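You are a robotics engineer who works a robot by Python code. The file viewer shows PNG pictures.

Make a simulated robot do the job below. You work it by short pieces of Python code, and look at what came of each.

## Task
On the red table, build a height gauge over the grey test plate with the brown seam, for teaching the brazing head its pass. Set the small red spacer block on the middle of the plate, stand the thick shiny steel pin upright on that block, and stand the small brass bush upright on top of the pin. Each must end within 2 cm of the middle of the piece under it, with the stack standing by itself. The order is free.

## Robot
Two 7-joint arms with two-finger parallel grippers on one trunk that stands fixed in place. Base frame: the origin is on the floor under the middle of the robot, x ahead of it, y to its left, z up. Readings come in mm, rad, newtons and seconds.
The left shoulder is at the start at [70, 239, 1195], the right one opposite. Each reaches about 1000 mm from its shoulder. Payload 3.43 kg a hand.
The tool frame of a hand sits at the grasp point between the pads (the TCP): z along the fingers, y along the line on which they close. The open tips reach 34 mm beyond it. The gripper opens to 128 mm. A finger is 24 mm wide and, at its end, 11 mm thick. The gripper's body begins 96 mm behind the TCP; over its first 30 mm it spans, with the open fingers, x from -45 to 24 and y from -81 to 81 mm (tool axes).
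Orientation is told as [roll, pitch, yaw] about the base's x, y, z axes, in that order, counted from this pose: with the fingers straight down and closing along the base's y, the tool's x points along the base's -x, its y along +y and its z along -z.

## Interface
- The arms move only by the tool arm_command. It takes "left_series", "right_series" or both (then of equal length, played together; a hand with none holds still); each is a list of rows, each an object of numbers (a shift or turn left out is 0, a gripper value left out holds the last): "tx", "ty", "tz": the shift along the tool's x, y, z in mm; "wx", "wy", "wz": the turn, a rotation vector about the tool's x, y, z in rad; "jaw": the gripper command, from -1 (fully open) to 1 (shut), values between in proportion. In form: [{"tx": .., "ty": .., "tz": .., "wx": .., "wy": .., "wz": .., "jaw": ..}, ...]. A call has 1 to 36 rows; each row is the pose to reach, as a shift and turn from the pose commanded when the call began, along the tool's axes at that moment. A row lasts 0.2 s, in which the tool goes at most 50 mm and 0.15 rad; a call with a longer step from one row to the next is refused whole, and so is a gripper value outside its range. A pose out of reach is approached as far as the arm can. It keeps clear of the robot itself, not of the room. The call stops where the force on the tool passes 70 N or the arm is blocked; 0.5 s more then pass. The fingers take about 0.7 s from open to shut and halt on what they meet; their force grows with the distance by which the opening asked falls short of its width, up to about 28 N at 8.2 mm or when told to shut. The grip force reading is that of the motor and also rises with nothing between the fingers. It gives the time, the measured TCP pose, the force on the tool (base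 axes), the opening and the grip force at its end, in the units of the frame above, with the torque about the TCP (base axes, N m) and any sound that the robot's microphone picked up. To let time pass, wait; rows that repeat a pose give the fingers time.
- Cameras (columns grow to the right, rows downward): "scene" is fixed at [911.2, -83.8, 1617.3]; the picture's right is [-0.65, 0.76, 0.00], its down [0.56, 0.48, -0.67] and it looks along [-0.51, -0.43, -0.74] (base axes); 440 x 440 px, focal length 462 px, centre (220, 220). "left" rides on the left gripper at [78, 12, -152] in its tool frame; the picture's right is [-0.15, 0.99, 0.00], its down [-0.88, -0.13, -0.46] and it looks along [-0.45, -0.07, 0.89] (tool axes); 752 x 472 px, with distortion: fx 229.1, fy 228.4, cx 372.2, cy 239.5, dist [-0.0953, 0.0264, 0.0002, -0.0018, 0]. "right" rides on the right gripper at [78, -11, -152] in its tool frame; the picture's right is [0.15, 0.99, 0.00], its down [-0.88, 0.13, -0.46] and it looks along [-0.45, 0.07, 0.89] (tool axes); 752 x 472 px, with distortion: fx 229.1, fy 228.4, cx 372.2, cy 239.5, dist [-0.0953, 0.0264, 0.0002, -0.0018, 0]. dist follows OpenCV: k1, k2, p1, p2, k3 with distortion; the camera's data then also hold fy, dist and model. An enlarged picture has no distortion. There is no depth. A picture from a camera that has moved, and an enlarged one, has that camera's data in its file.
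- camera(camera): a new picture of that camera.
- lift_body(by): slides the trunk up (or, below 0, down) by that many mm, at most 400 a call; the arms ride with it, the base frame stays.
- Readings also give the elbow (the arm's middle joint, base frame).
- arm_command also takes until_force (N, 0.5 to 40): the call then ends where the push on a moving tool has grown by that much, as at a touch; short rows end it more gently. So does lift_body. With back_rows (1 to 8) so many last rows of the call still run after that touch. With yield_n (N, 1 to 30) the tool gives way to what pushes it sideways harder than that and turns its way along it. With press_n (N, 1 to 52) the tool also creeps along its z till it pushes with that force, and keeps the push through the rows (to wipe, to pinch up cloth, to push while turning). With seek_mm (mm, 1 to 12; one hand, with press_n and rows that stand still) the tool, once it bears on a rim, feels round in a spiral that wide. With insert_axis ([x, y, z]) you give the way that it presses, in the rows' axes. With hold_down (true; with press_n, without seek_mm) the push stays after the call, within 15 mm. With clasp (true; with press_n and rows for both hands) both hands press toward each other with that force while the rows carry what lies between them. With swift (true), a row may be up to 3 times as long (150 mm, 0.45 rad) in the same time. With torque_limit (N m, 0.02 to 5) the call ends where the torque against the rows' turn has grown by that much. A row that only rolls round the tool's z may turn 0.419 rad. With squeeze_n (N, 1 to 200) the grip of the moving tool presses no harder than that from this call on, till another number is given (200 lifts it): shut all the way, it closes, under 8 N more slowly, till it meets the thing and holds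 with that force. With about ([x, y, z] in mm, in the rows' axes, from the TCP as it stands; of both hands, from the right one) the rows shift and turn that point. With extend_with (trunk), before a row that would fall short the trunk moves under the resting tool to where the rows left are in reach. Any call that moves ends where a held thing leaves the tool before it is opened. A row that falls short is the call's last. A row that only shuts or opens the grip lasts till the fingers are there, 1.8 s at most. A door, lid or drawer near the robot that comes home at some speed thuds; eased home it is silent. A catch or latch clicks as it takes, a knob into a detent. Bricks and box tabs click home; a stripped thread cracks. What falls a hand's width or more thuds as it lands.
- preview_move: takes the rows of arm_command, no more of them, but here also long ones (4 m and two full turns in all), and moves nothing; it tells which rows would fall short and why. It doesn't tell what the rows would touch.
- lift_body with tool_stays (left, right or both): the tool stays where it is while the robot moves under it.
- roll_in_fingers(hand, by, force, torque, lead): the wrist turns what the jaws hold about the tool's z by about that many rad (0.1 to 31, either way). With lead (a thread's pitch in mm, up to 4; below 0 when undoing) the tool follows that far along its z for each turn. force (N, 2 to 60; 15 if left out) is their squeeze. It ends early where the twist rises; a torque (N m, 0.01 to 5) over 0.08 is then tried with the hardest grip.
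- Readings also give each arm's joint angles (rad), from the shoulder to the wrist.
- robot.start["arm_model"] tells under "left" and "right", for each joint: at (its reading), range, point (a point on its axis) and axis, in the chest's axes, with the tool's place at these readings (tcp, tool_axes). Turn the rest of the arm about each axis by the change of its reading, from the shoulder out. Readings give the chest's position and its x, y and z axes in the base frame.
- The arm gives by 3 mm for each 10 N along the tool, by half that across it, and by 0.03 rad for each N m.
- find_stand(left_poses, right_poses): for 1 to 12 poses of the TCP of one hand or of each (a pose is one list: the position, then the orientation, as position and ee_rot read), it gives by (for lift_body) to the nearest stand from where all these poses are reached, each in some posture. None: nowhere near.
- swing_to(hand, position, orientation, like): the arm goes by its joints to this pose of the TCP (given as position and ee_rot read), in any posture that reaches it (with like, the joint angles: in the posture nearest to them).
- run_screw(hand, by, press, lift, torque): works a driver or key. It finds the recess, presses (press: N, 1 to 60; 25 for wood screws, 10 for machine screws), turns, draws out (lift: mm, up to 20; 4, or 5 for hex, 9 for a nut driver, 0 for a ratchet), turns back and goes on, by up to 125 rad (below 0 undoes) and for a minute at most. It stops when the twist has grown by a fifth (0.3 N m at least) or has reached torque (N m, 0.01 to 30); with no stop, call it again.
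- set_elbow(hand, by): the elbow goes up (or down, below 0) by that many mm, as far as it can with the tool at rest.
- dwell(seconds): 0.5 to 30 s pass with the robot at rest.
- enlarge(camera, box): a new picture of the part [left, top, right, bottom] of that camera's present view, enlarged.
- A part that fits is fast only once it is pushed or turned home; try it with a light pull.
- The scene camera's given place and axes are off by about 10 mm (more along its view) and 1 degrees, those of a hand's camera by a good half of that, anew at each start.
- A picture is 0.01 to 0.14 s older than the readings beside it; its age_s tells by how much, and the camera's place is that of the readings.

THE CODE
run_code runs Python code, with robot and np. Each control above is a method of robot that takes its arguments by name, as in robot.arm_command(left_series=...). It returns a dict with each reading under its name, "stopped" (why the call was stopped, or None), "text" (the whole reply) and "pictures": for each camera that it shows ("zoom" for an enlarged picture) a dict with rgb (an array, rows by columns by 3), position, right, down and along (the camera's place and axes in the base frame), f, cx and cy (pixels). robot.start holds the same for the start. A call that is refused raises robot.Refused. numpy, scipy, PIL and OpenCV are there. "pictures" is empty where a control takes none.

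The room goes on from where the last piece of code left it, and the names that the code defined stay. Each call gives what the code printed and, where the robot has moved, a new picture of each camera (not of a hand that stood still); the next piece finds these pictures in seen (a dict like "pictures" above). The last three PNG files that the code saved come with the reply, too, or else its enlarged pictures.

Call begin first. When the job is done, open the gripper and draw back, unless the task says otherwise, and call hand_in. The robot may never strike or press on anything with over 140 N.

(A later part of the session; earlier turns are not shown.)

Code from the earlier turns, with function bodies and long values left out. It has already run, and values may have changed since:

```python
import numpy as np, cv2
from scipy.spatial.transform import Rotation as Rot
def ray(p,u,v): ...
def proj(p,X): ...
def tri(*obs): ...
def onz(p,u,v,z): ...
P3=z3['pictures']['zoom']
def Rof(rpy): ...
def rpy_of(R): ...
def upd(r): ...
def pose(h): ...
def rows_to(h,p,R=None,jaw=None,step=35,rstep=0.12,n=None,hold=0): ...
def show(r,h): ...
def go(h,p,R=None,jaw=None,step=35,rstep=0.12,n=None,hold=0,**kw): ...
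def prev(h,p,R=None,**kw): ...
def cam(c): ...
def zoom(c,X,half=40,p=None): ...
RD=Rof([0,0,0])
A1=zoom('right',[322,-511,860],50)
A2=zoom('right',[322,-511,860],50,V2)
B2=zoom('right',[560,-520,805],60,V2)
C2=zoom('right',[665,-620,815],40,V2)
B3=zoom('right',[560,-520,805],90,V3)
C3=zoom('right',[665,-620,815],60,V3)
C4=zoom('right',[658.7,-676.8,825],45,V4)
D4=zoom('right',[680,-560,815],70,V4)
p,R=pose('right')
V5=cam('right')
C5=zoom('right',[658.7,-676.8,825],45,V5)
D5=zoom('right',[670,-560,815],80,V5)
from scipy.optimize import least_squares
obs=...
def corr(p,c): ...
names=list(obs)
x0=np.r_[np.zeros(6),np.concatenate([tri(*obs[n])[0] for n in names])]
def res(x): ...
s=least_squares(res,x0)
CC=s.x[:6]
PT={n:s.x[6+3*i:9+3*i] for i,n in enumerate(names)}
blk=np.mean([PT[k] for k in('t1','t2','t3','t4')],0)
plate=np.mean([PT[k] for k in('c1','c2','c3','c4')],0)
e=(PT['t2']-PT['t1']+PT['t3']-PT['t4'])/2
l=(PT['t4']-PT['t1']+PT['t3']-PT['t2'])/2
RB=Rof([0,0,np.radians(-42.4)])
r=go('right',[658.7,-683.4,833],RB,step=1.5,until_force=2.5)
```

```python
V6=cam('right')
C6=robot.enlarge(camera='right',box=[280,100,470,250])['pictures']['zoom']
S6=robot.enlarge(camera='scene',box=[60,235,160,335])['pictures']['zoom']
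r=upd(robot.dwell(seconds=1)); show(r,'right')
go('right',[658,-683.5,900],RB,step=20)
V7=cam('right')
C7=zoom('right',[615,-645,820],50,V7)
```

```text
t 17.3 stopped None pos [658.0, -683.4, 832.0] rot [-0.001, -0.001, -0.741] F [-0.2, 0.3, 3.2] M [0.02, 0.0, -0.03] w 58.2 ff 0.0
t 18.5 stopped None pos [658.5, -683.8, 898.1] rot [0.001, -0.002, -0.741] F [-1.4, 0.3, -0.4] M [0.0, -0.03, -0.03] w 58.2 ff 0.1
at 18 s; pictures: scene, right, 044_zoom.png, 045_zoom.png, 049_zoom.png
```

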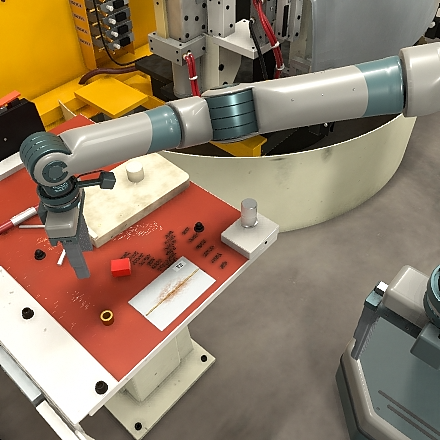

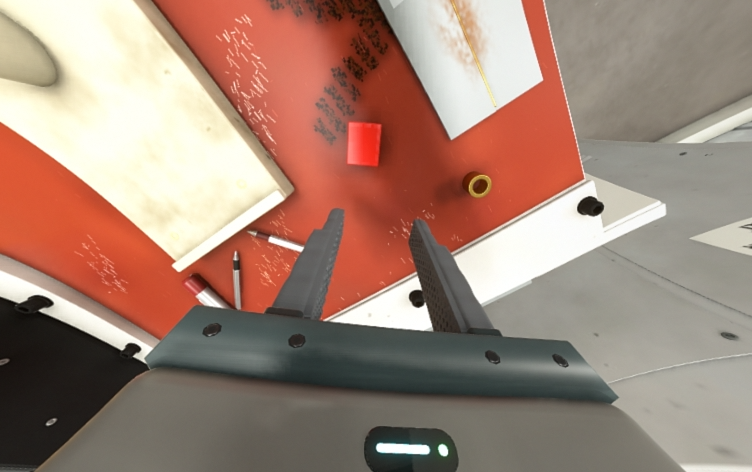

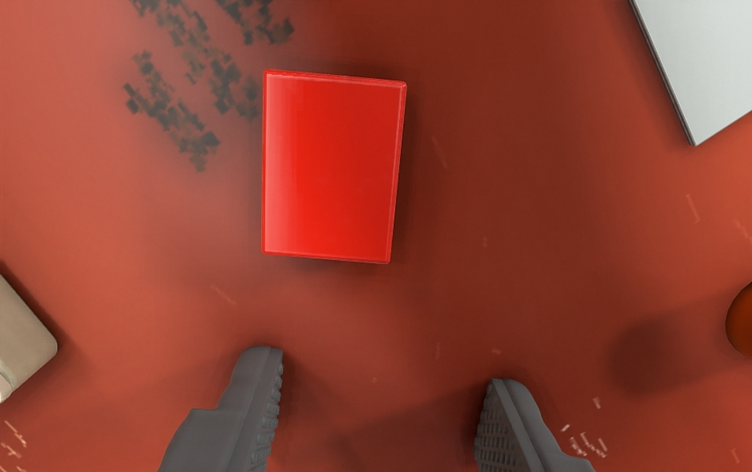

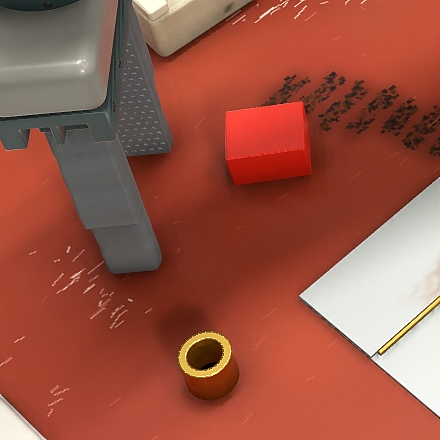

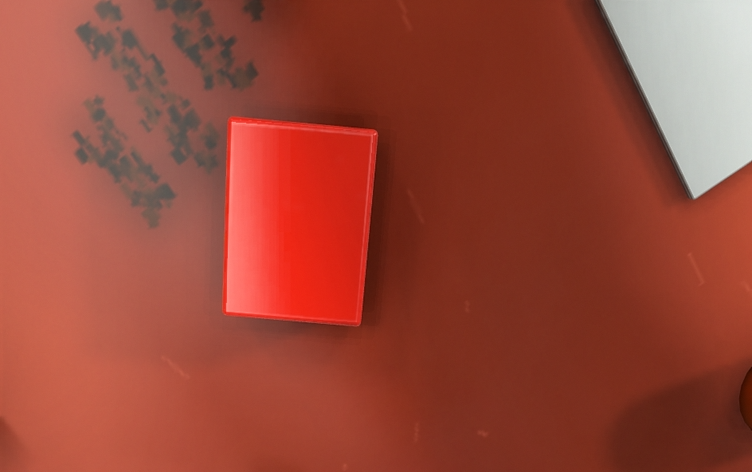

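```python
def cz(p,u,v,z): return onz(corr(p,CC),u,v,z)
def ctri(*o): return tri(*[(corr(p,CC),u,v) for p,u,v in o])
T=np.array([cz(C7,*a,826) for a in [(228,117),(379,130),(361,327),(222,315)]]); print(T,T.mean(0))
T6=np.array([cz(C6,*a,826) for a in [(263,69),(408,81),(390,264),(261,254)]]); print(T6,T6.mean(0))
e=(T[1]-T[0]+T[2]-T[3])/2; l=(T[3]-T[0]+T[2]-T[1])/2
a1=np.degrees(np.arctan2(e[1],e[0]))-90;a2=np.degrees(np.arctan2(l[1],l[0]));print(a1,a2,np.linalg.norm(e),np.linalg.norm(l))
print('c4',cz(C7,693,199,808),cz(C6,693,146,808))
bc=(T.mean(0)+T6.mean(0))/2
RB=Rof([0,0,np.radians((a1+a2)/2)])
go('right',[bc[0],bc[1],875],RB,step=20)
```

```text
[[ 573.8 -659.   826. ]
 [ 592.4 -635.6  826. ]
 [ 621.8 -659.3  826. ]
 [ 603.1 -682.6  826. ]] [ 597.775 -659.125  826.   ]
[[ 575.3 -658.1  826. ]
 [ 593.9 -634.6  826. ]
 [ 623.3 -658.2  826. ]
 [ 604.7 -681.7  826. ]] [ 599.3  -658.15  826.  ]
-38.61489388164929 -38.861594917575 29.88385851927425 37.69277119024284
c4 [ 642.5 -585.3  808. ] [ 643.9 -584.8  808. ]
t 19.8 stopped None pos [597.7, -657.4, 875.9] rot [-0.002, 0.007, -0.676] F [0.7, 0.0, -0.1] M [0.02, -0.01, -0.02] w 58.2 ff 0.0
at 20 s; pictures: scene, right
```

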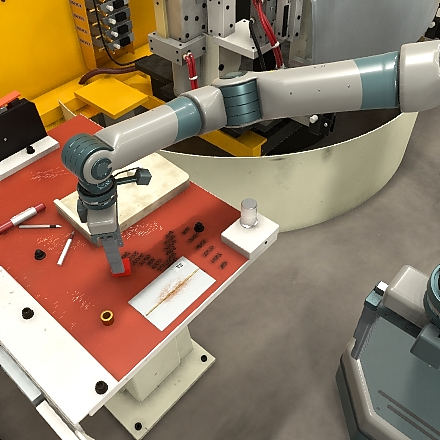

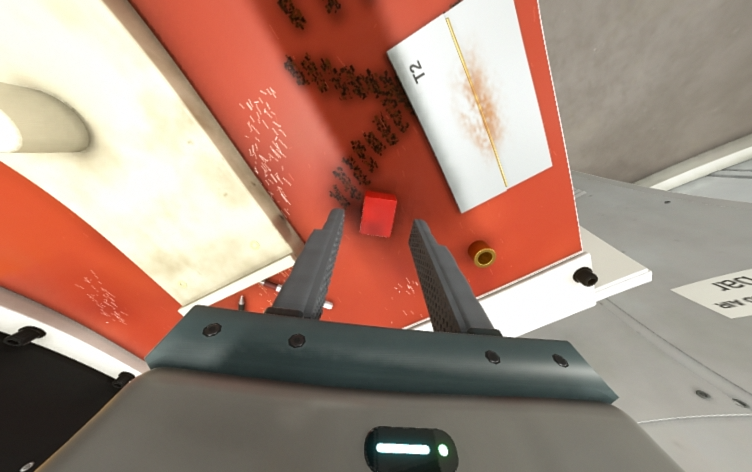

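```python
go('right',[598.5,-658.6,838.5],RB,step=10,until_force=4)
C8=robot.enlarge(camera='right',box=[300,170,460,270])['pictures']['zoom']
```

```text
t 21.7 stopped None pos [597.4, -659.8, 839.4] rot [-0.003, 0.001, -0.676] F [0.2, -0.5, 0.1] M [0.01, 0.02, 0.05] w 58.2 ff 0.1
at 22 s; pictures: scene, right, 054_zoom.png
```

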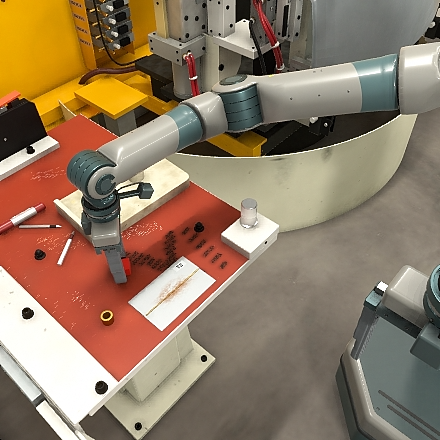

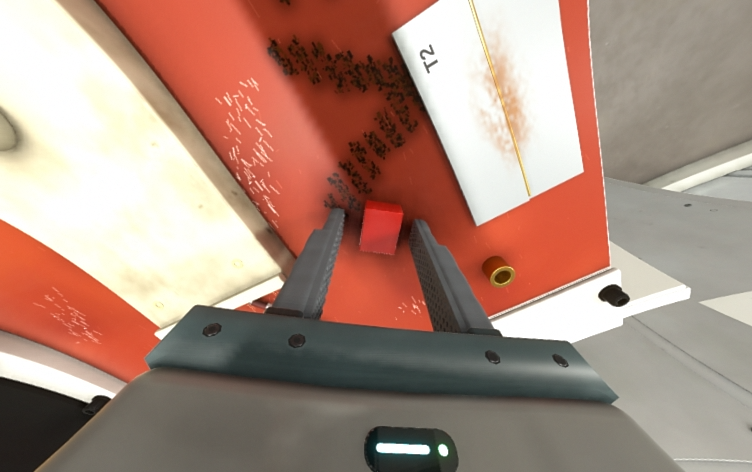

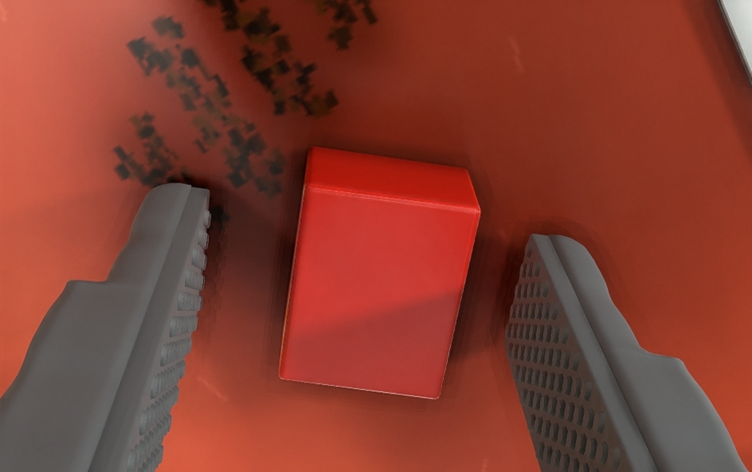

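```python
T8=np.array([cz(C8,*a,826) for a in [(304,186),(481,211),(440,400),(278,379)]]); print(T8,T8.mean(0))
print('tri',[ctri((C8,*a),(C7,*b),(C6,*c)) for a,b,c in zip([(304,186),(481,211),(440,400),(278,379)],[(228,117),(379,130),(361,327),(222,315)],[(263,69),(408,81),(390,264),(261,254)])])
def grip(h,jaw,n=1,**kw):
    r=upd(robot.arm_command(**{h+'_series':[{'jaw':float(jaw)}]*n},**kw)); show(r,h); return r
go('right',[598.8,-658.4,838],RB,n=2)
grip('right',1,n=3,squeeze_n=15)
pg,Rg=pose('right')
go('right',[pg[0],pg[1],890],RB,step=15)
C9=robot.enlarge(camera='right',box=[300,170,460,270])['pictures']['zoom']
```

```text
[[ 576.2 -658.4  826. ]
 [ 594.9 -634.8  826. ]
 [ 624.1 -658.   826. ]
 [ 605.5 -681.6  826. ]] [ 600.175 -658.2    826.   ]
tri [(array([ 575. , -658. ,  829.6]), [0.5, 1.1, 0.7]), (array([ 593.2, -635. ,  830.2]), [0.5, 1.1, 0.7]), (array([ 622.1, -658.1,  829.4]), [0.8, 1.2, 0.6]), (array([ 603.8, -681.1,  829.2]), [0.7, 1.2, 0.7])]
t 22.7 stopped None pos [599.5, -657.8, 839.1] rot [0.006, -0.006, -0.675] F [0.1, 0.2, 0.0] M [-0.01, 0.02, 0.0] w 58.2 ff 0.1
t 24.8 stopped None pos [599.3, -657.7, 839.2] rot [0.005, -0.001, -0.673] F [-0.5, 0.7, 2.0] M [0.0, 0.0, 0.01] w 29.3 ff 13.5
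t 26.1 stopped None pos [600.2, -657.9, 890.1] rot [-0.005, 0.002, -0.681] F [0.6, 0.4, -1.3] M [0.02, -0.01, 0.0] w 29.3 ff 13.1
at 26 s; pictures: scene, right, 059_zoom.png
```

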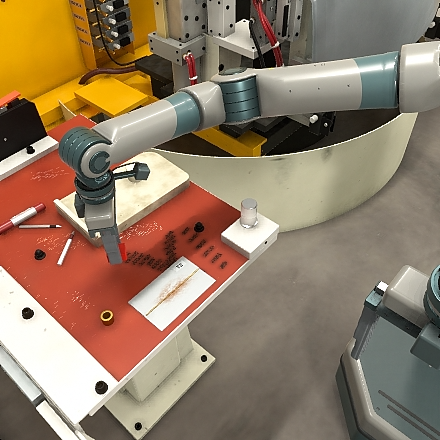

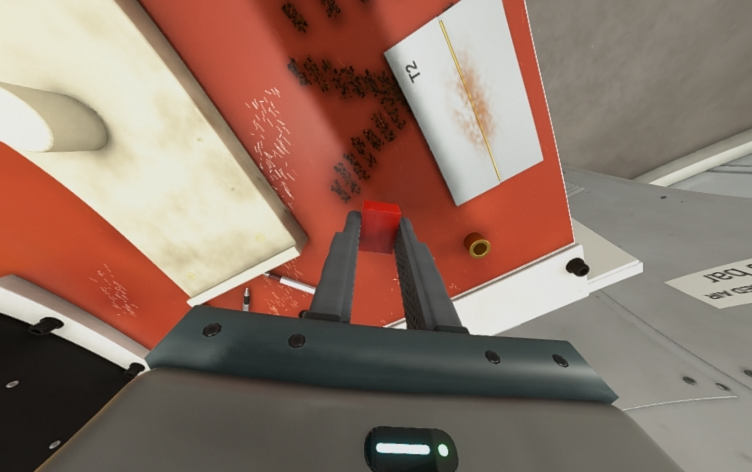

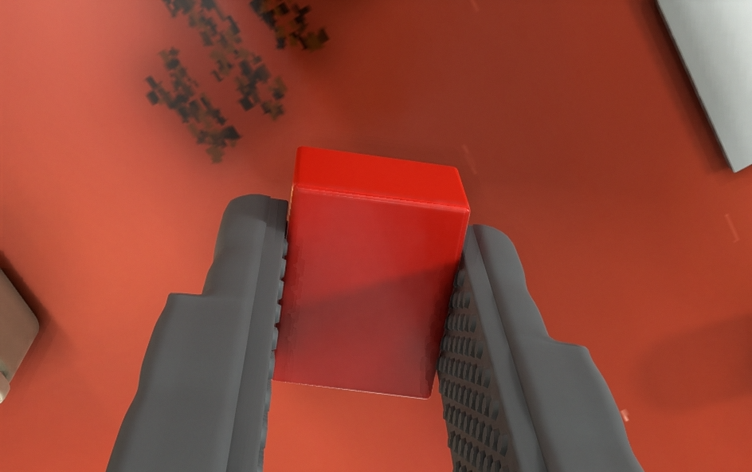

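```python
go('right',[563,-560,880],RD,step=25)
V10=cam('right')
B10=zoom('right',[563,-535,807],90,V10)
def touch(h,x,y,z0,z1,R,f=2.0):
    go(h,[x,y,z0],R,step=15)
    r=go(h,[x,y,z1],R,step=0.5,until_force=f)
    r=upd(robot.dwell(seconds=1)); show(r,h)
    return r
r=touch('right',563,-560,850,836,RD)
```

```text
t 27.7 stopped None pos [563.0, -558.7, 881.3] rot [-0.003, -0.002, 0.004] F [0.8, 1.1, 0.0] M [0.0, 0.04, 0.01] w 29.3 ff 13.5
t 28.7 stopped None pos [562.7, -561.8, 847.5] rot [-0.001, -0.002, 0.002] F [1.1, -0.1, -0.5] M [0.02, 0.02, 0.0] w 29.3 ff 13.0
t 32.3 stopped stopped in row 15 (right hand): the force on the tool changed by as much as was asked; the commanded pose now lies on the row's line, as far along as the tool got pos [564.2, -560.1, 843.7] rot [-0.001, -0.002, 0.002] F [-0.3, 1.2, 1.6] M [0.03, -0.03, 0.05] w 29.3 ff 13.1
t 33.3 stopped None pos [563.5, -559.0, 842.3] rot [-0.001, -0.002, 0.002] F [0.5, -1.1, 1.9] M [0.02, -0.01, 0.01] w 29.3 ff 13.3
at 33 s; pictures: scene, right, 063_zoom.png
```

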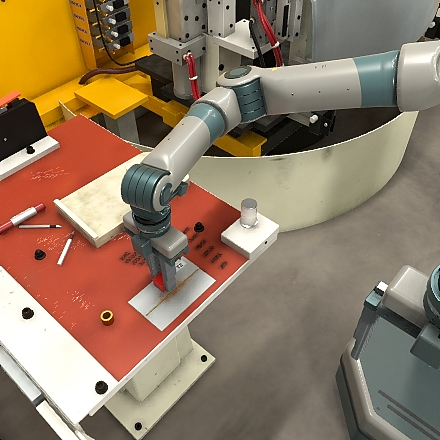

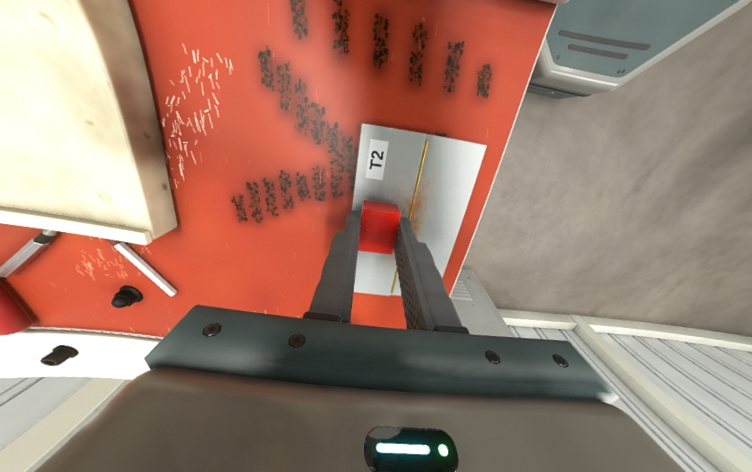

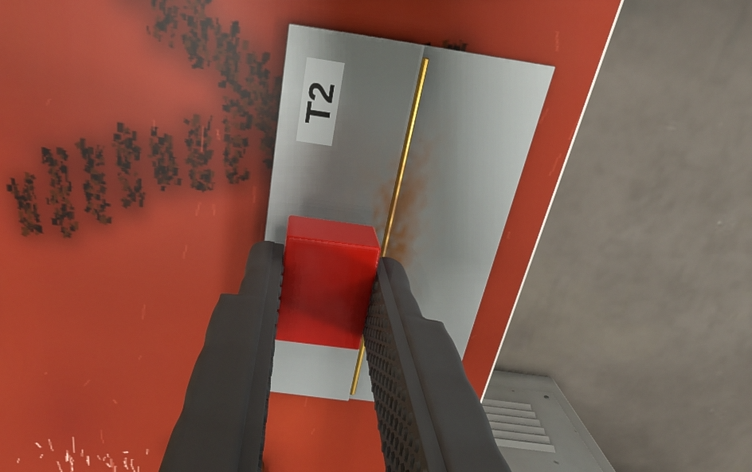

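```python
print([cz(B10,*a,z) for a,z in [((289,24),808.5),((555,67),806.5),((427,59),808),((353,394),808),((349,400),808)]])
def up(h,z,R): 
    p,_=pose(h); return go(h,[p[0],p[1],z],R,step=10)
up('right',853,RD)
go('right',[563,-508,853],RD,step=20)
r=touch('right',563,-508,849,835,RD)
up('right',853,RD)
go('right',[563,-536,853],RD,step=20)
r=touch('right',563,-536,850,836,RD)
E1=robot.enlarge(camera='right',box=[300,170,460,270])['pictures']['zoom']
```

```text
[array([ 485. , -584.7,  808.5]), array([ 484.3, -486.3,  806.5]), array([ 488.7, -533.6,  808. ]), array([ 638.1, -533.1,  808. ]), array([ 641.9, -534.4,  808. ])]
t 34.2 stopped None pos [563.5, -559.6, 853.4] rot [0.003, -0.002, -0.006] F [-0.4, -0.8, 0.9] M [-0.03, 0.0, 0.0] w 29.3 ff 13.5
t 35.4 stopped None pos [561.6, -507.0, 852.7] rot [0.003, 0.0, 0.0] F [0.0, 0.5, -0.1] M [0.0, -0.01, 0.0] w 29.3 ff 14.0
t 36.2 stopped None pos [562.3, -508.6, 848.4] rot [0.003, 0.0, 0.0] F [-1.0, -0.1, -1.0] M [0.02, -0.02, 0.01] w 29.3 ff 13.5
t 41.0 stopped stopped in row 21 (right hand): the force on the tool changed by as much as was asked; the commanded pose now lies on the row's line, as far along as the tool got pos [565.0, -509.6, 840.3] rot [0.003, 0.0, 0.0] F [-0.4, 0.1, 1.1] M [0.01, 0.03, 0.02] w 29.3 ff 13.4
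t 42.0 stopped None pos [565.1, -509.2, 840.4] rot [-0.003, 0.001, 0.0] F [-0.4, 0.4, 1.7] M [0.02, 0.0, 0.01] w 29.3 ff 13.5
t 43.0 stopped None pos [564.2, -508.5, 854.5] rot [-0.003, 0.003, 0.0] F [-0.2, 0.5, 0.6] M [-0.01, -0.03, 0.01] w 29.3 ff 13.3
t 43.9 stopped None pos [562.5, -536.6, 851.2] rot [0.003, -0.006, 0.0] F [0.2, 0.1, -1.2] M [0.03, 0.0, -0.05] w 29.3 ff 13.7
t 44.4 stopped None pos [563.2, -535.1, 849.0] rot [-0.001, 0.003, 0.0] F [0.1, 0.1, -0.3] M [-0.01, 0.04, 0.0] w 29.3 ff 13.6
t 48.6 stopped stopped in row 19 (right hand): the force on the tool changed by as much as was asked; the commanded pose now lies on the row's line, as far along as the tool got pos [563.6, -536.2, 843.1] rot [-0.003, 0.003, 0.0] F [-0.9, -0.5, 1.1] M [0.04, -0.02, -0.02] w 29.3 ff 13.6
t 49.6 stopped None pos [563.7, -536.2, 843.1] rot [-0.003, 0.002, 0.0] F [-0.2, -0.5, 0.9] M [0.02, 0.02, -0.03] w 29.3 ff 13.3
at 50 s; pictures: scene, right, 078_zoom.png
```

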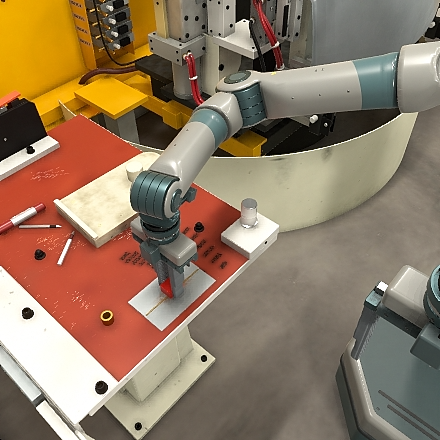

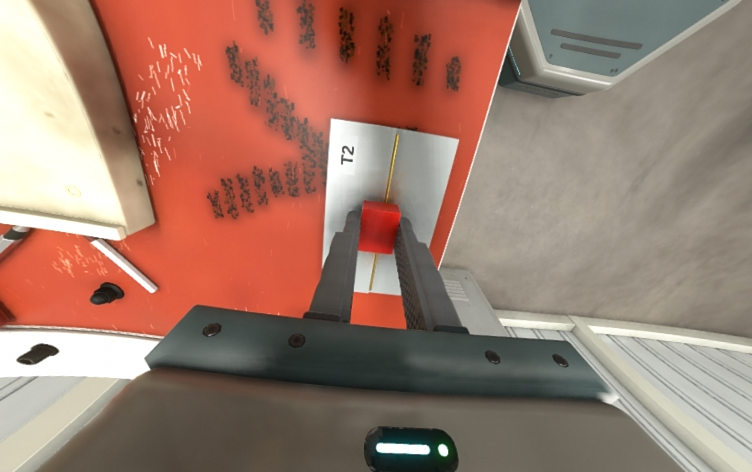

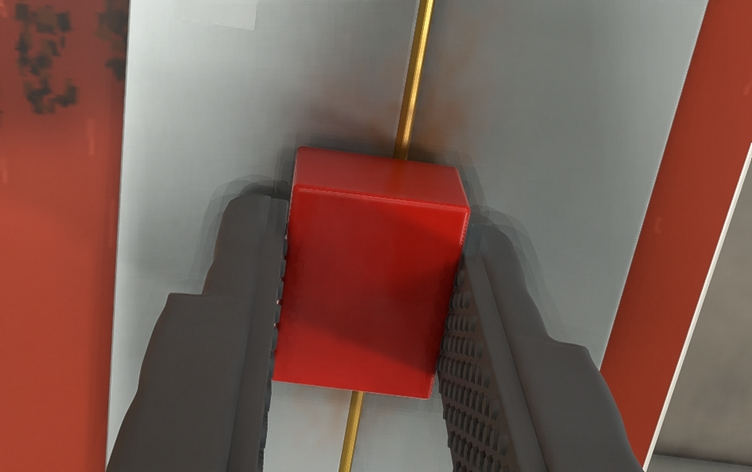

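```python
up('right',850,RD)
go('right',[563.5,-544,850],RD,n=3)
r=touch('right',563.5,-544,848,837,RD)
E2=robot.enlarge(camera='right',box=[300,170,460,270])['pictures']['zoom']
```

```text
t 50.2 stopped None pos [564.2, -536.0, 850.4] rot [0.003, -0.003, -0.002] F [-0.6, 0.7, -0.3] M [-0.01, -0.01, -0.01] w 29.3 ff 14.2
t 51.2 stopped None pos [564.3, -544.4, 848.2] rot [-0.001, 0.004, 0.001] F [-0.2, 0.4, -0.8] M [-0.02, -0.01, -0.01] w 29.3 ff 13.5
t 51.9 stopped None pos [562.3, -544.0, 848.5] rot [0.006, -0.001, 0.001] F [0.9, 0.1, -1.4] M [-0.02, 0.01, 0.01] w 29.3 ff 13.3
t 55.6 stopped stopped in row 16 (right hand): the force on the tool changed by as much as was asked; the commanded pose now lies on the row's line, as far along as the tool got pos [563.6, -543.7, 842.8] rot [0.0, -0.003, 0.0] F [-0.8, 0.6, 1.7] M [0.0, 0.06, 0.03] w 29.3 ff 13.3
t 56.6 stopped None pos [563.3, -544.2, 842.9] rot [0.001, -0.005, 0.0] F [0.5, 0.4, 1.4] M [0.02, -0.01, 0.0] w 29.3 ff 13.7
at 57 s; pictures: scene, right, 085_zoom.png
```

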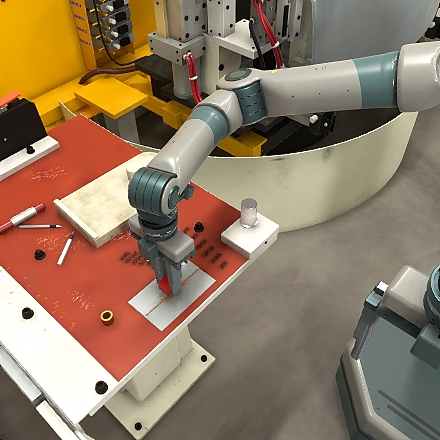

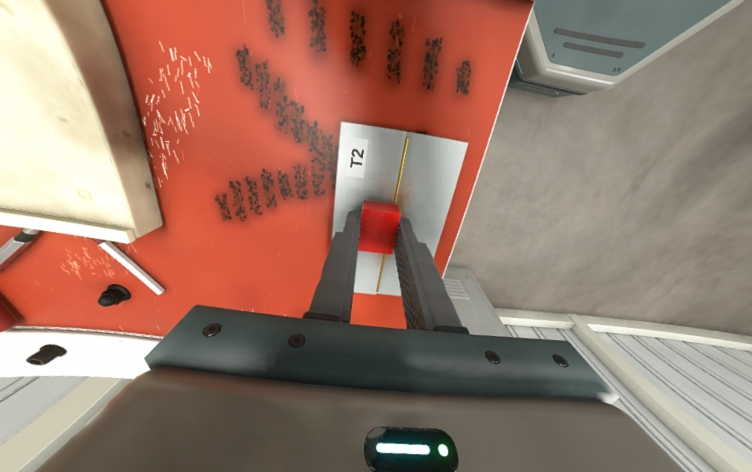

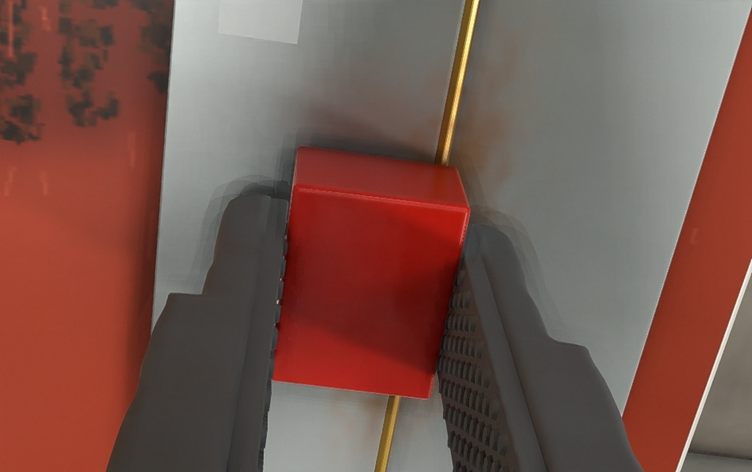

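```python
r=upd(robot.arm_command(right_series=[{'jaw':j} for j in (0.5,0.45,0.35,0.2,0.1,0.1)])); show(r,'right')
E3=robot.enlarge(camera='right',box=[300,170,460,270])['pictures']['zoom']
up('right',890,RD)
go('right',[520,-540,960],RD,step=25)
V11=cam('right')
B11=zoom('right',[563,-535,807],70,V11)
S11=robot.enlarge(camera='scene',box=[125,255,205,335])['pictures']['zoom']
```

```text
t 58.2 stopped None pos [562.8, -544.6, 843.2] rot [-0.002, -0.003, 0.0] F [-0.2, 0.0, -0.1] M [0.01, 0.01, -0.02] w 57.5 ff 0.1
t 59.8 stopped None pos [562.0, -543.2, 890.2] rot [-0.002, -0.003, 0.0] F [0.2, -0.4, -0.6] M [0.0, 0.02, 0.0] w 57.5 ff 0.0
t 61.3 stopped None pos [522.5, -540.5, 959.6] rot [0.007, 0.002, 0.001] F [0.3, 0.0, 0.7] M [-0.02, -0.04, 0.02] w 57.5 ff 0.2
at 61 s; pictures: scene, right, 088_zoom.png, 092_zoom.png, 093_zoom.png
```

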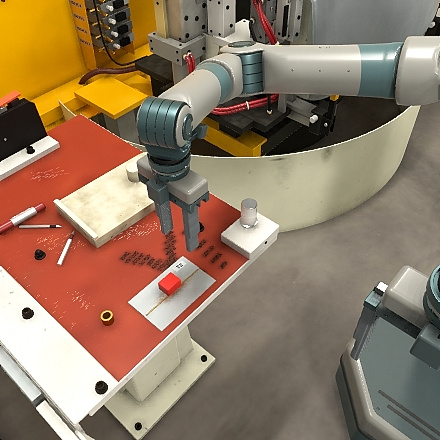

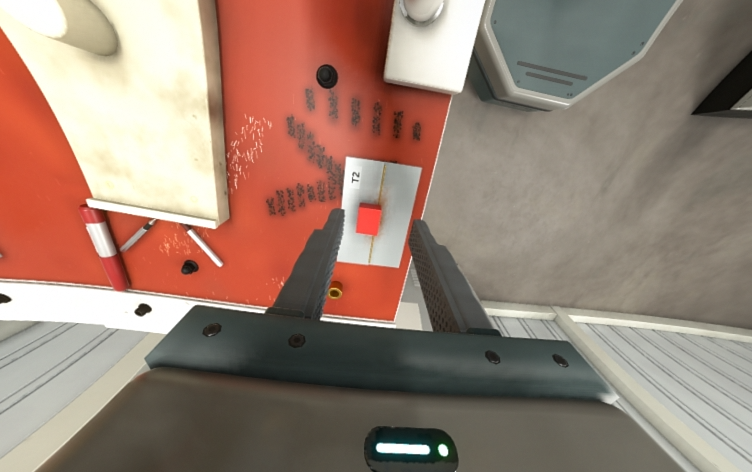

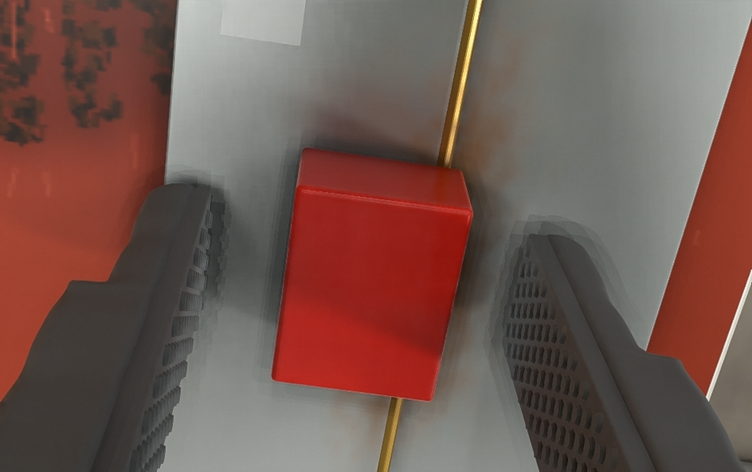

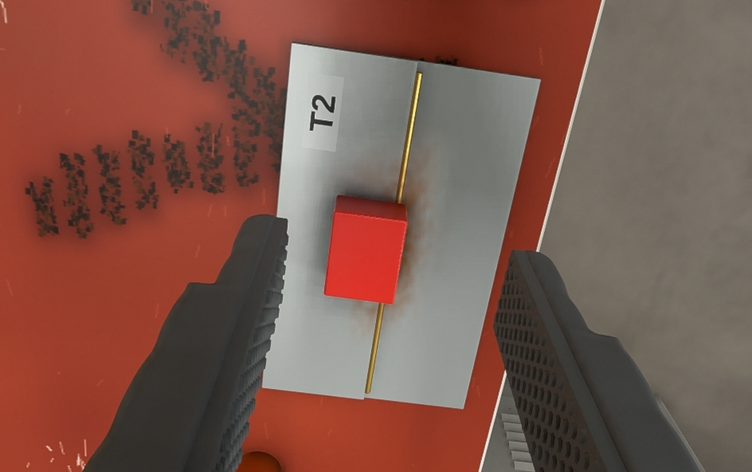

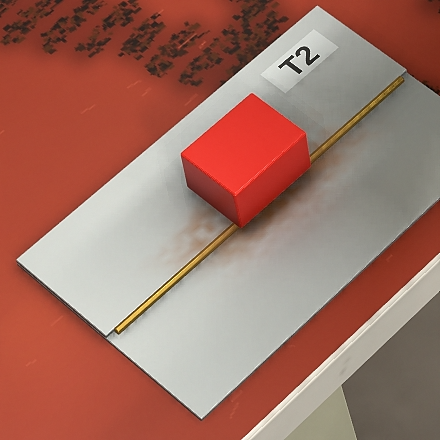

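```python
TB=np.array([cz(B11,*a,831) for a in [(334,210),(407,220),(394,304),(324,294)]]); print(TB,TB.mean(0))
TE=np.array([cz(E3,*a,831) for a in [(296,187),(473,212),(433,402),(272,380)]]); print(TE,TE.mean(0))
PL=np.array([cz(B11,*a,z) for a,z in [((291,43),808.5),((541,79),806.5),((464,409),806.5),((262,388),808.5)]]); print(PL,PL.mean(0))
print([ctri((B11,*a),(E3,*b)) for a,b in zip([(334,210),(407,220),(394,304),(324,294)],[(296,187),(473,212),(433,402),(272,380)])])
go('right',[420,-530,985],RD,step=30,jaw=-0.2)
V12=cam('right'); A12=zoom('right',[323.6,-526.6,865],60,V12)
go('right',[323.6,-526.6,960],RD,step=25)
V13=cam('right'); A13=zoom('right',[323.6,-526.6,865],50,V13)
```

```text
[[ 542.1 -561.1  831. ]
 [ 542.  -531.6  831. ]
 [ 579.8 -530.9  831. ]
 [ 579.5 -560.8  831. ]] [ 560.85 -546.1   831.  ]
[[ 543.4 -558.6  831. ]
 [ 543.2 -529.   831. ]
 [ 580.3 -528.6  831. ]
 [ 580.2 -558.1  831. ]] [ 561.775 -543.575  831.   ]
[[ 484.8 -586.1  808.5]
 [ 484.1 -486.1  806.5]
 [ 643.4 -485.4  806.5]
 [ 644.7 -585.2  808.5]] [ 564.25 -535.7   807.5 ]
[(array([ 494.4, -558.9,  969.7]), [0.2, 0.2]), (array([ 532.5, -534.2,  860.1]), [0.4, 0.4]), (array([ 571.9, -531.9,  846.5]), [0.7, 0.7]), (array([ 572.9, -559.4,  844.2]), [1.3, 1.3])]
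t 62.8 stopped None pos [420.3, -528.9, 985.1] rot [-0.004, 0.005, 0.001] F [0.3, 0.4, 0.3] M [0.01, -0.02, 0.01] w 76.9 ff 0.2
t 64.3 stopped None pos [321.2, -528.8, 958.6] rot [-0.001, -0.003, 0.002] F [0.0, 0.7, -0.2] M [0.0, -0.02, 0.01] w 76.9 ff 0.0
at 64 s; pictures: scene, right, 097_zoom.png, 100_zoom.png
```

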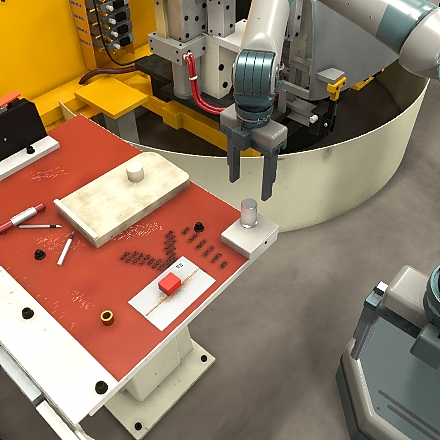

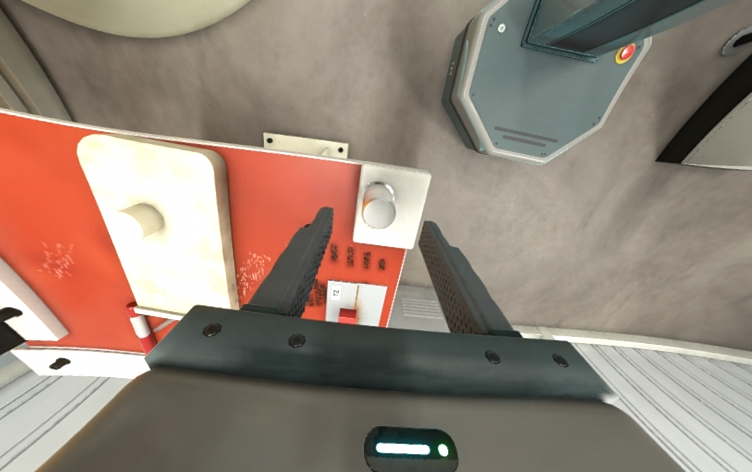

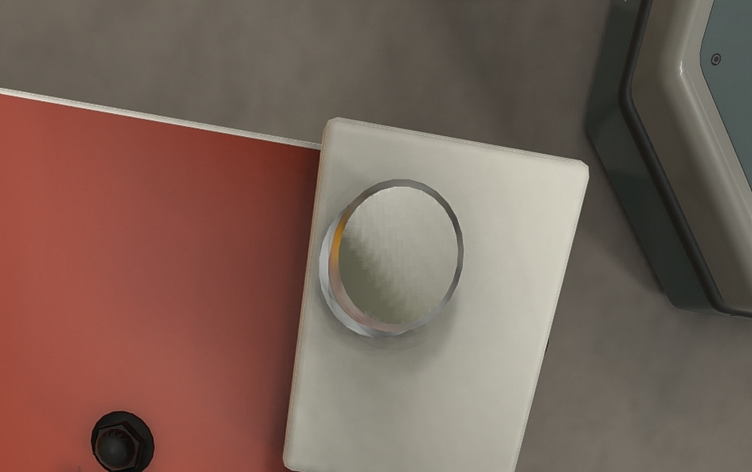

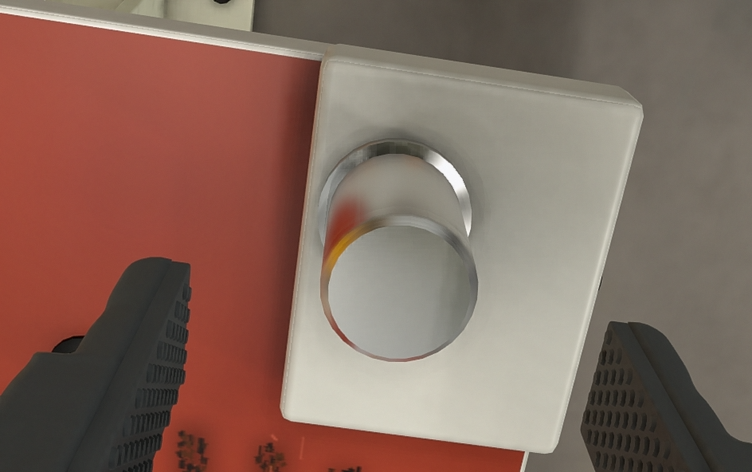

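```python
print(ctri((A12,399,255),(A13,399,291)),ctri((A12,399,255),(A13,399,291),(A1,340,276),(A2,377,215)))
print(cz(A13,399,291,893),cz(A12,399,255,893))
go('right',[324,-526.8,930],RD,step=15)
A14=zoom('right',[323.6,-526.6,865],50)
```

```text
(array([ 324.4, -526.4,  891.1]), [0.3, 0.3]) (array([ 323.9, -526.5,  892.6]), [0.6, 0.3, 0.2, 0.5])
[ 323.7 -526.8  893. ] [ 324.5 -526.2  893. ]
t 65.2 stopped None pos [324.5, -524.2, 931.4] rot [-0.001, -0.001, 0.002] F [0.1, -0.3, -0.9] M [-0.03, 0.01, 0.02] w 76.9 ff 0.0
at 65 s; pictures: scene, right, 104_zoom.png
```

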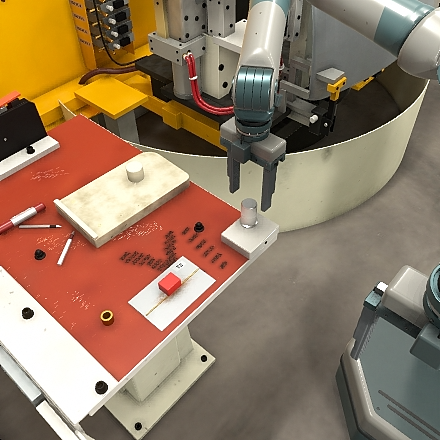

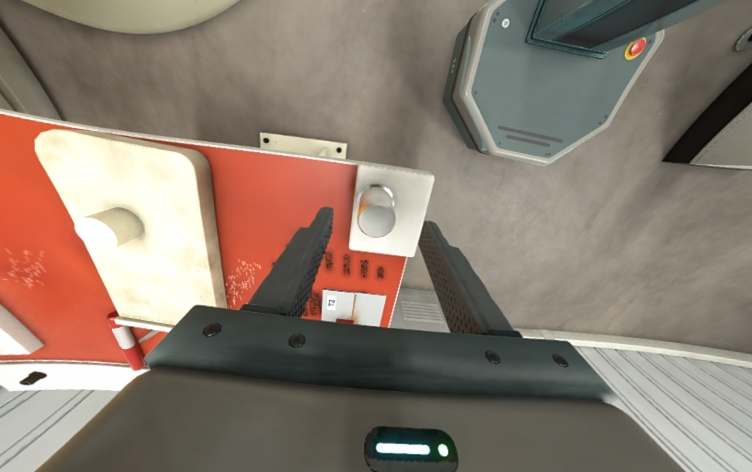

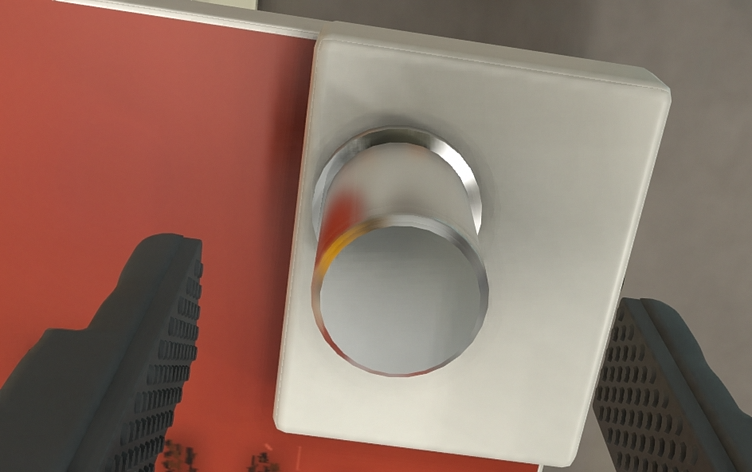

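```python
print(cz(A14,400,300,892.5))
go('right',[324,-526.8,880],RD,step=10,until_force=4)
A15=robot.enlarge(camera='right',box=[280,170,490,302])['pictures']['zoom']
S15=robot.enlarge(camera='scene',box=[205,165,295,255])['pictures']['zoom']
```

```text
[ 324.9 -526.7  892.5]
t 67.8 stopped None pos [324.1, -527.2, 881.1] rot [0.0, 0.0, -0.007] F [-0.1, -1.0, 0.8] M [-0.01, 0.02, -0.04] w 76.9 ff 0.1
at 68 s; pictures: scene, right, 107_zoom.png, 108_zoom.png
```

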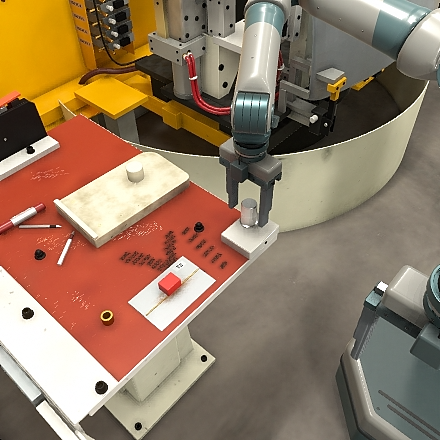

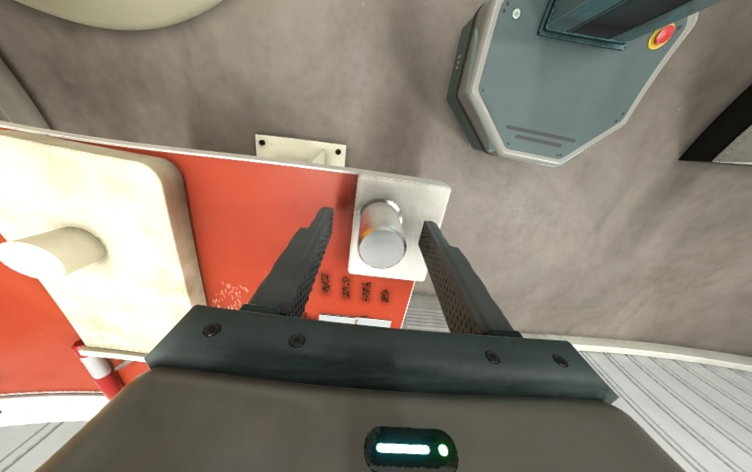

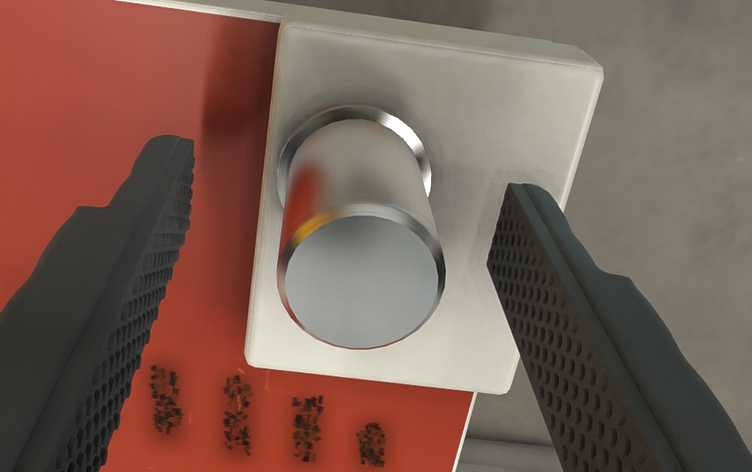

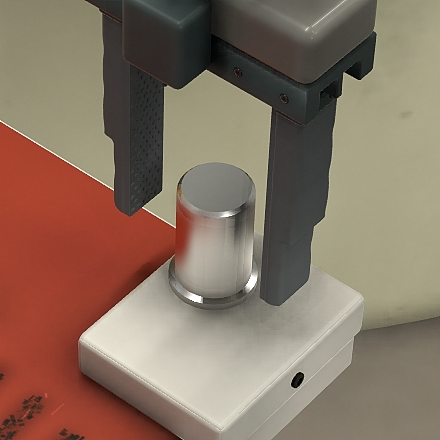

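```python
p,R=pose('right')
for uv in [(510,184),(488,263)]:
    o,d=ray(corr(A15,CC),*uv); ot=R.T@(o-p); dt=R.T@d
    print((ot+dt*(29-ot[2])/dt[2]).round(1))
print(R.T@(cz(A15,361,281,892.5)-p))
r=upd(robot.arm_command(right_series=[{'jaw':j} for j in (0.1,0.25,0.33,0.38,0.42,0.5,0.6,1,1,1)],squeeze_n=200)); show(r,'right')
ppin,Rpin=pose('right')
go('right',ppin+[0,0,12],Rpin,step=1.5,until_force=12)
r=upd(robot.dwell(seconds=1)); show(r,'right')
A16=robot.enlarge(camera='right',box=[280,170,490,302])['pictures']['zoom']
S16=robot.enlarge(camera='scene',box=[205,165,295,255])['pictures']['zoom']
```

```text
[ 9.5 36.7 29. ]
[-12.9  36.6  29. ]
[ -1.10137304  -0.19229516 -11.4       ]
t 70.2 stopped None pos [324.5, -527.7, 880.7] rot [0.004, 0.003, -0.009] F [-0.7, 0.5, -0.8] M [0.01, -0.04, -0.01] w 35.7 ff 27.7
t 72.2 stopped None pos [323.9, -527.3, 891.5] rot [0.006, 0.003, -0.009] F [0.2, -0.1, -5.2] M [-0.01, 0.01, 0.0] w 35.7 ff 27.6
t 73.2 stopped None pos [323.9, -527.3, 891.5] rot [0.006, 0.003, -0.009] F [-0.3, -0.4, -5.0] M [-0.01, -0.03, -0.01] w 35.7 ff 27.8
at 73 s; pictures: scene, right, 113_zoom.png, 114_zoom.png
```

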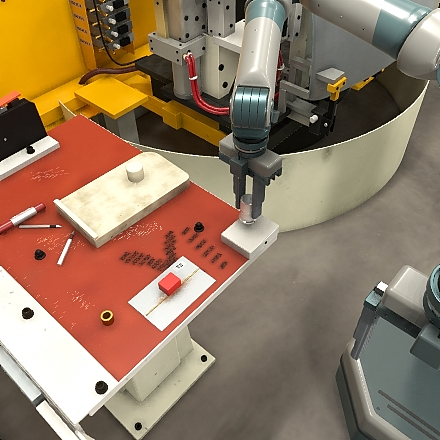

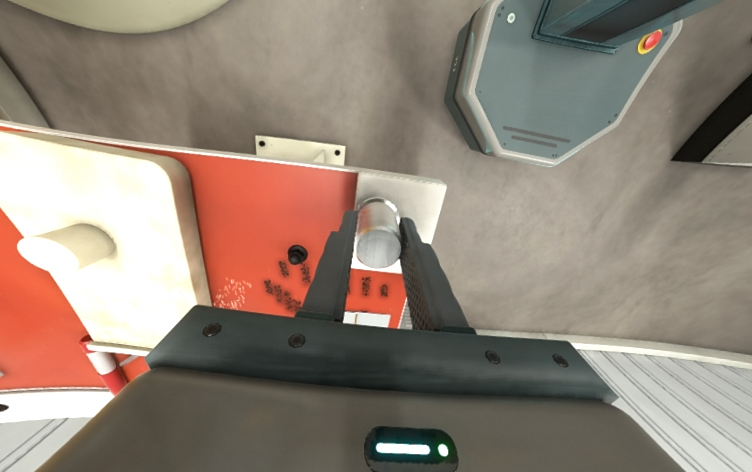

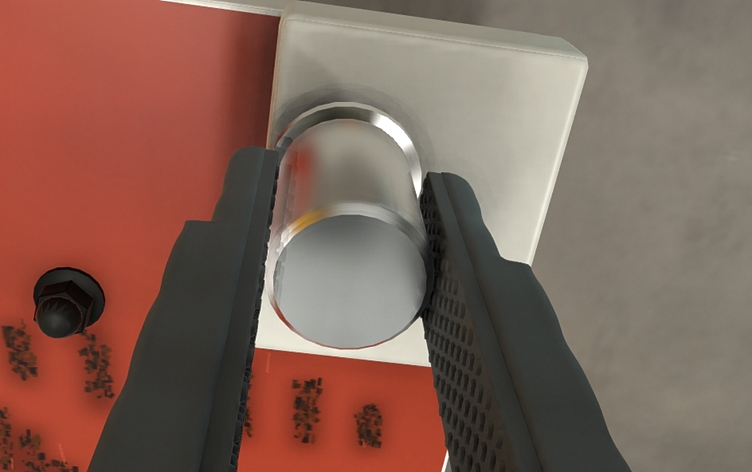

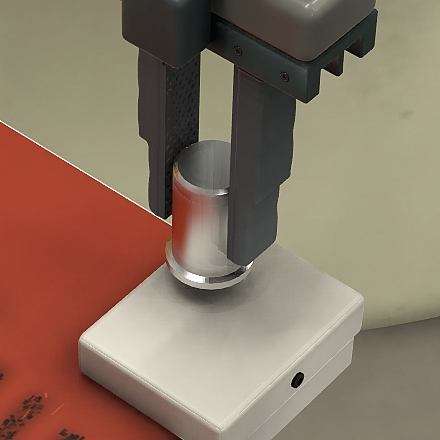

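```python
go('right',[324,-527,925],RD,step=10)
S17=robot.enlarge(camera='scene',box=[205,155,295,245])['pictures']['zoom']
go('right',[500,-545,925],RD,step=18)
V18=cam('right')
A18=robot.enlarge(camera='right',box=[280,170,490,302])['pictures']['zoom']
```

```text
t 74.5 stopped None pos [324.3, -525.9, 926.0] rot [0.001, 0.001, -0.001] F [0.9, -0.3, -3.9] M [0.01, 0.01, 0.0] w 35.7 ff 27.6
t 77.0 stopped None pos [501.2, -546.1, 922.0] rot [-0.004, 0.001, 0.004] F [0.5, -0.2, -5.5] M [-0.01, 0.0, -0.01] w 35.7 ff 27.6
at 77 s; pictures: scene, right, 117_zoom.png, 120_zoom.png
```

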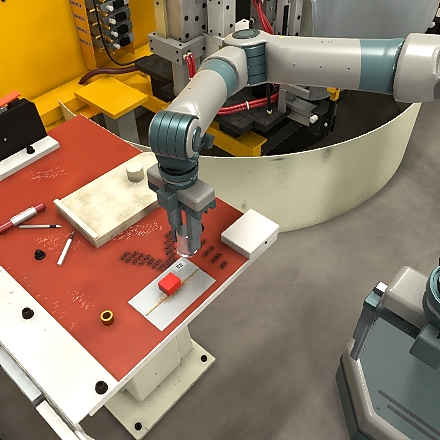

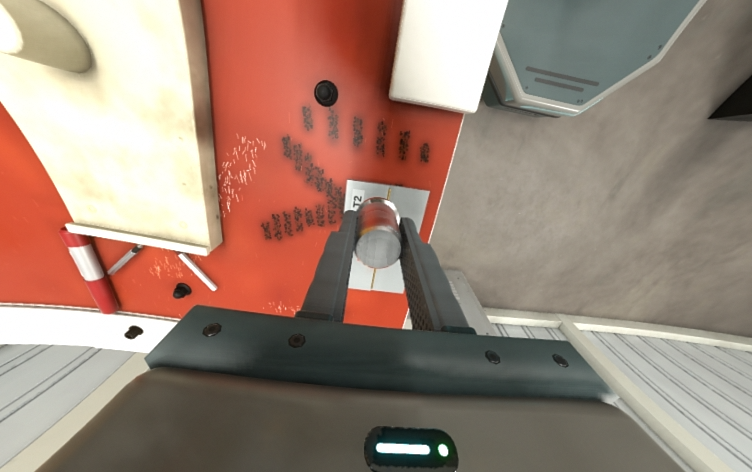

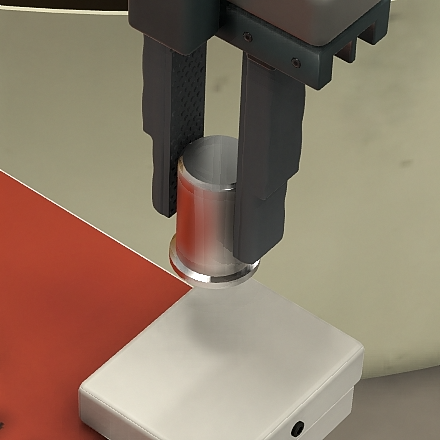

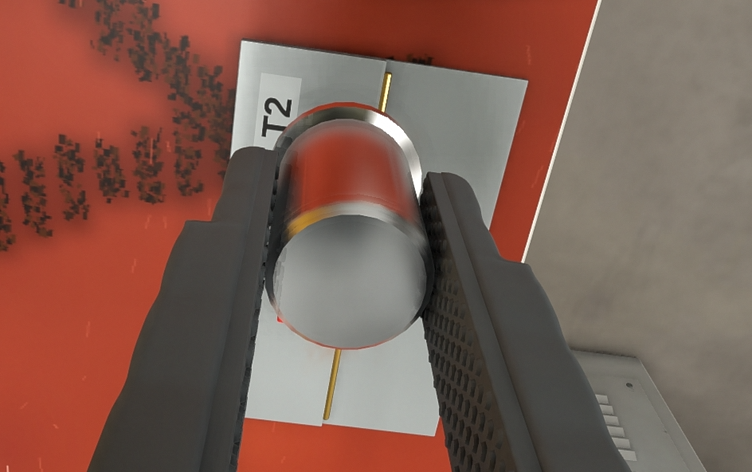

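```python
p,R=pose('right')
print(R.T@(cz(A18,350,281,p[2]+11.4)-p))
go('right',[561,-545.3,915],RD,step=15)
go('right',[561,-545.3,893],RD,step=6)
A19=robot.enlarge(camera='right',box=[280,150,490,282])['pictures']['zoom']
S19=robot.enlarge(camera='scene',box=[130,240,210,320])['pictures']['zoom']
L19=zoom('left',[562,-544,840],30)
```

```text
[ -1.38578811  -0.75119418 -11.39847791]
t 78.5 stopped None pos [559.6, -544.8, 918.4] rot [-0.005, -0.001, 0.004] F [0.7, 0.9, -5.3] M [-0.01, -0.02, 0.01] w 35.7 ff 27.9
t 80.0 stopped None pos [561.4, -545.9, 893.4] rot [0.003, -0.005, 0.002] F [-0.4, -0.2, -5.0] M [0.02, 0.03, 0.0] w 35.7 ff 28.1
at 80 s; pictures: scene, right, 124_zoom.png, 125_zoom.png, 127_zoom.png
```

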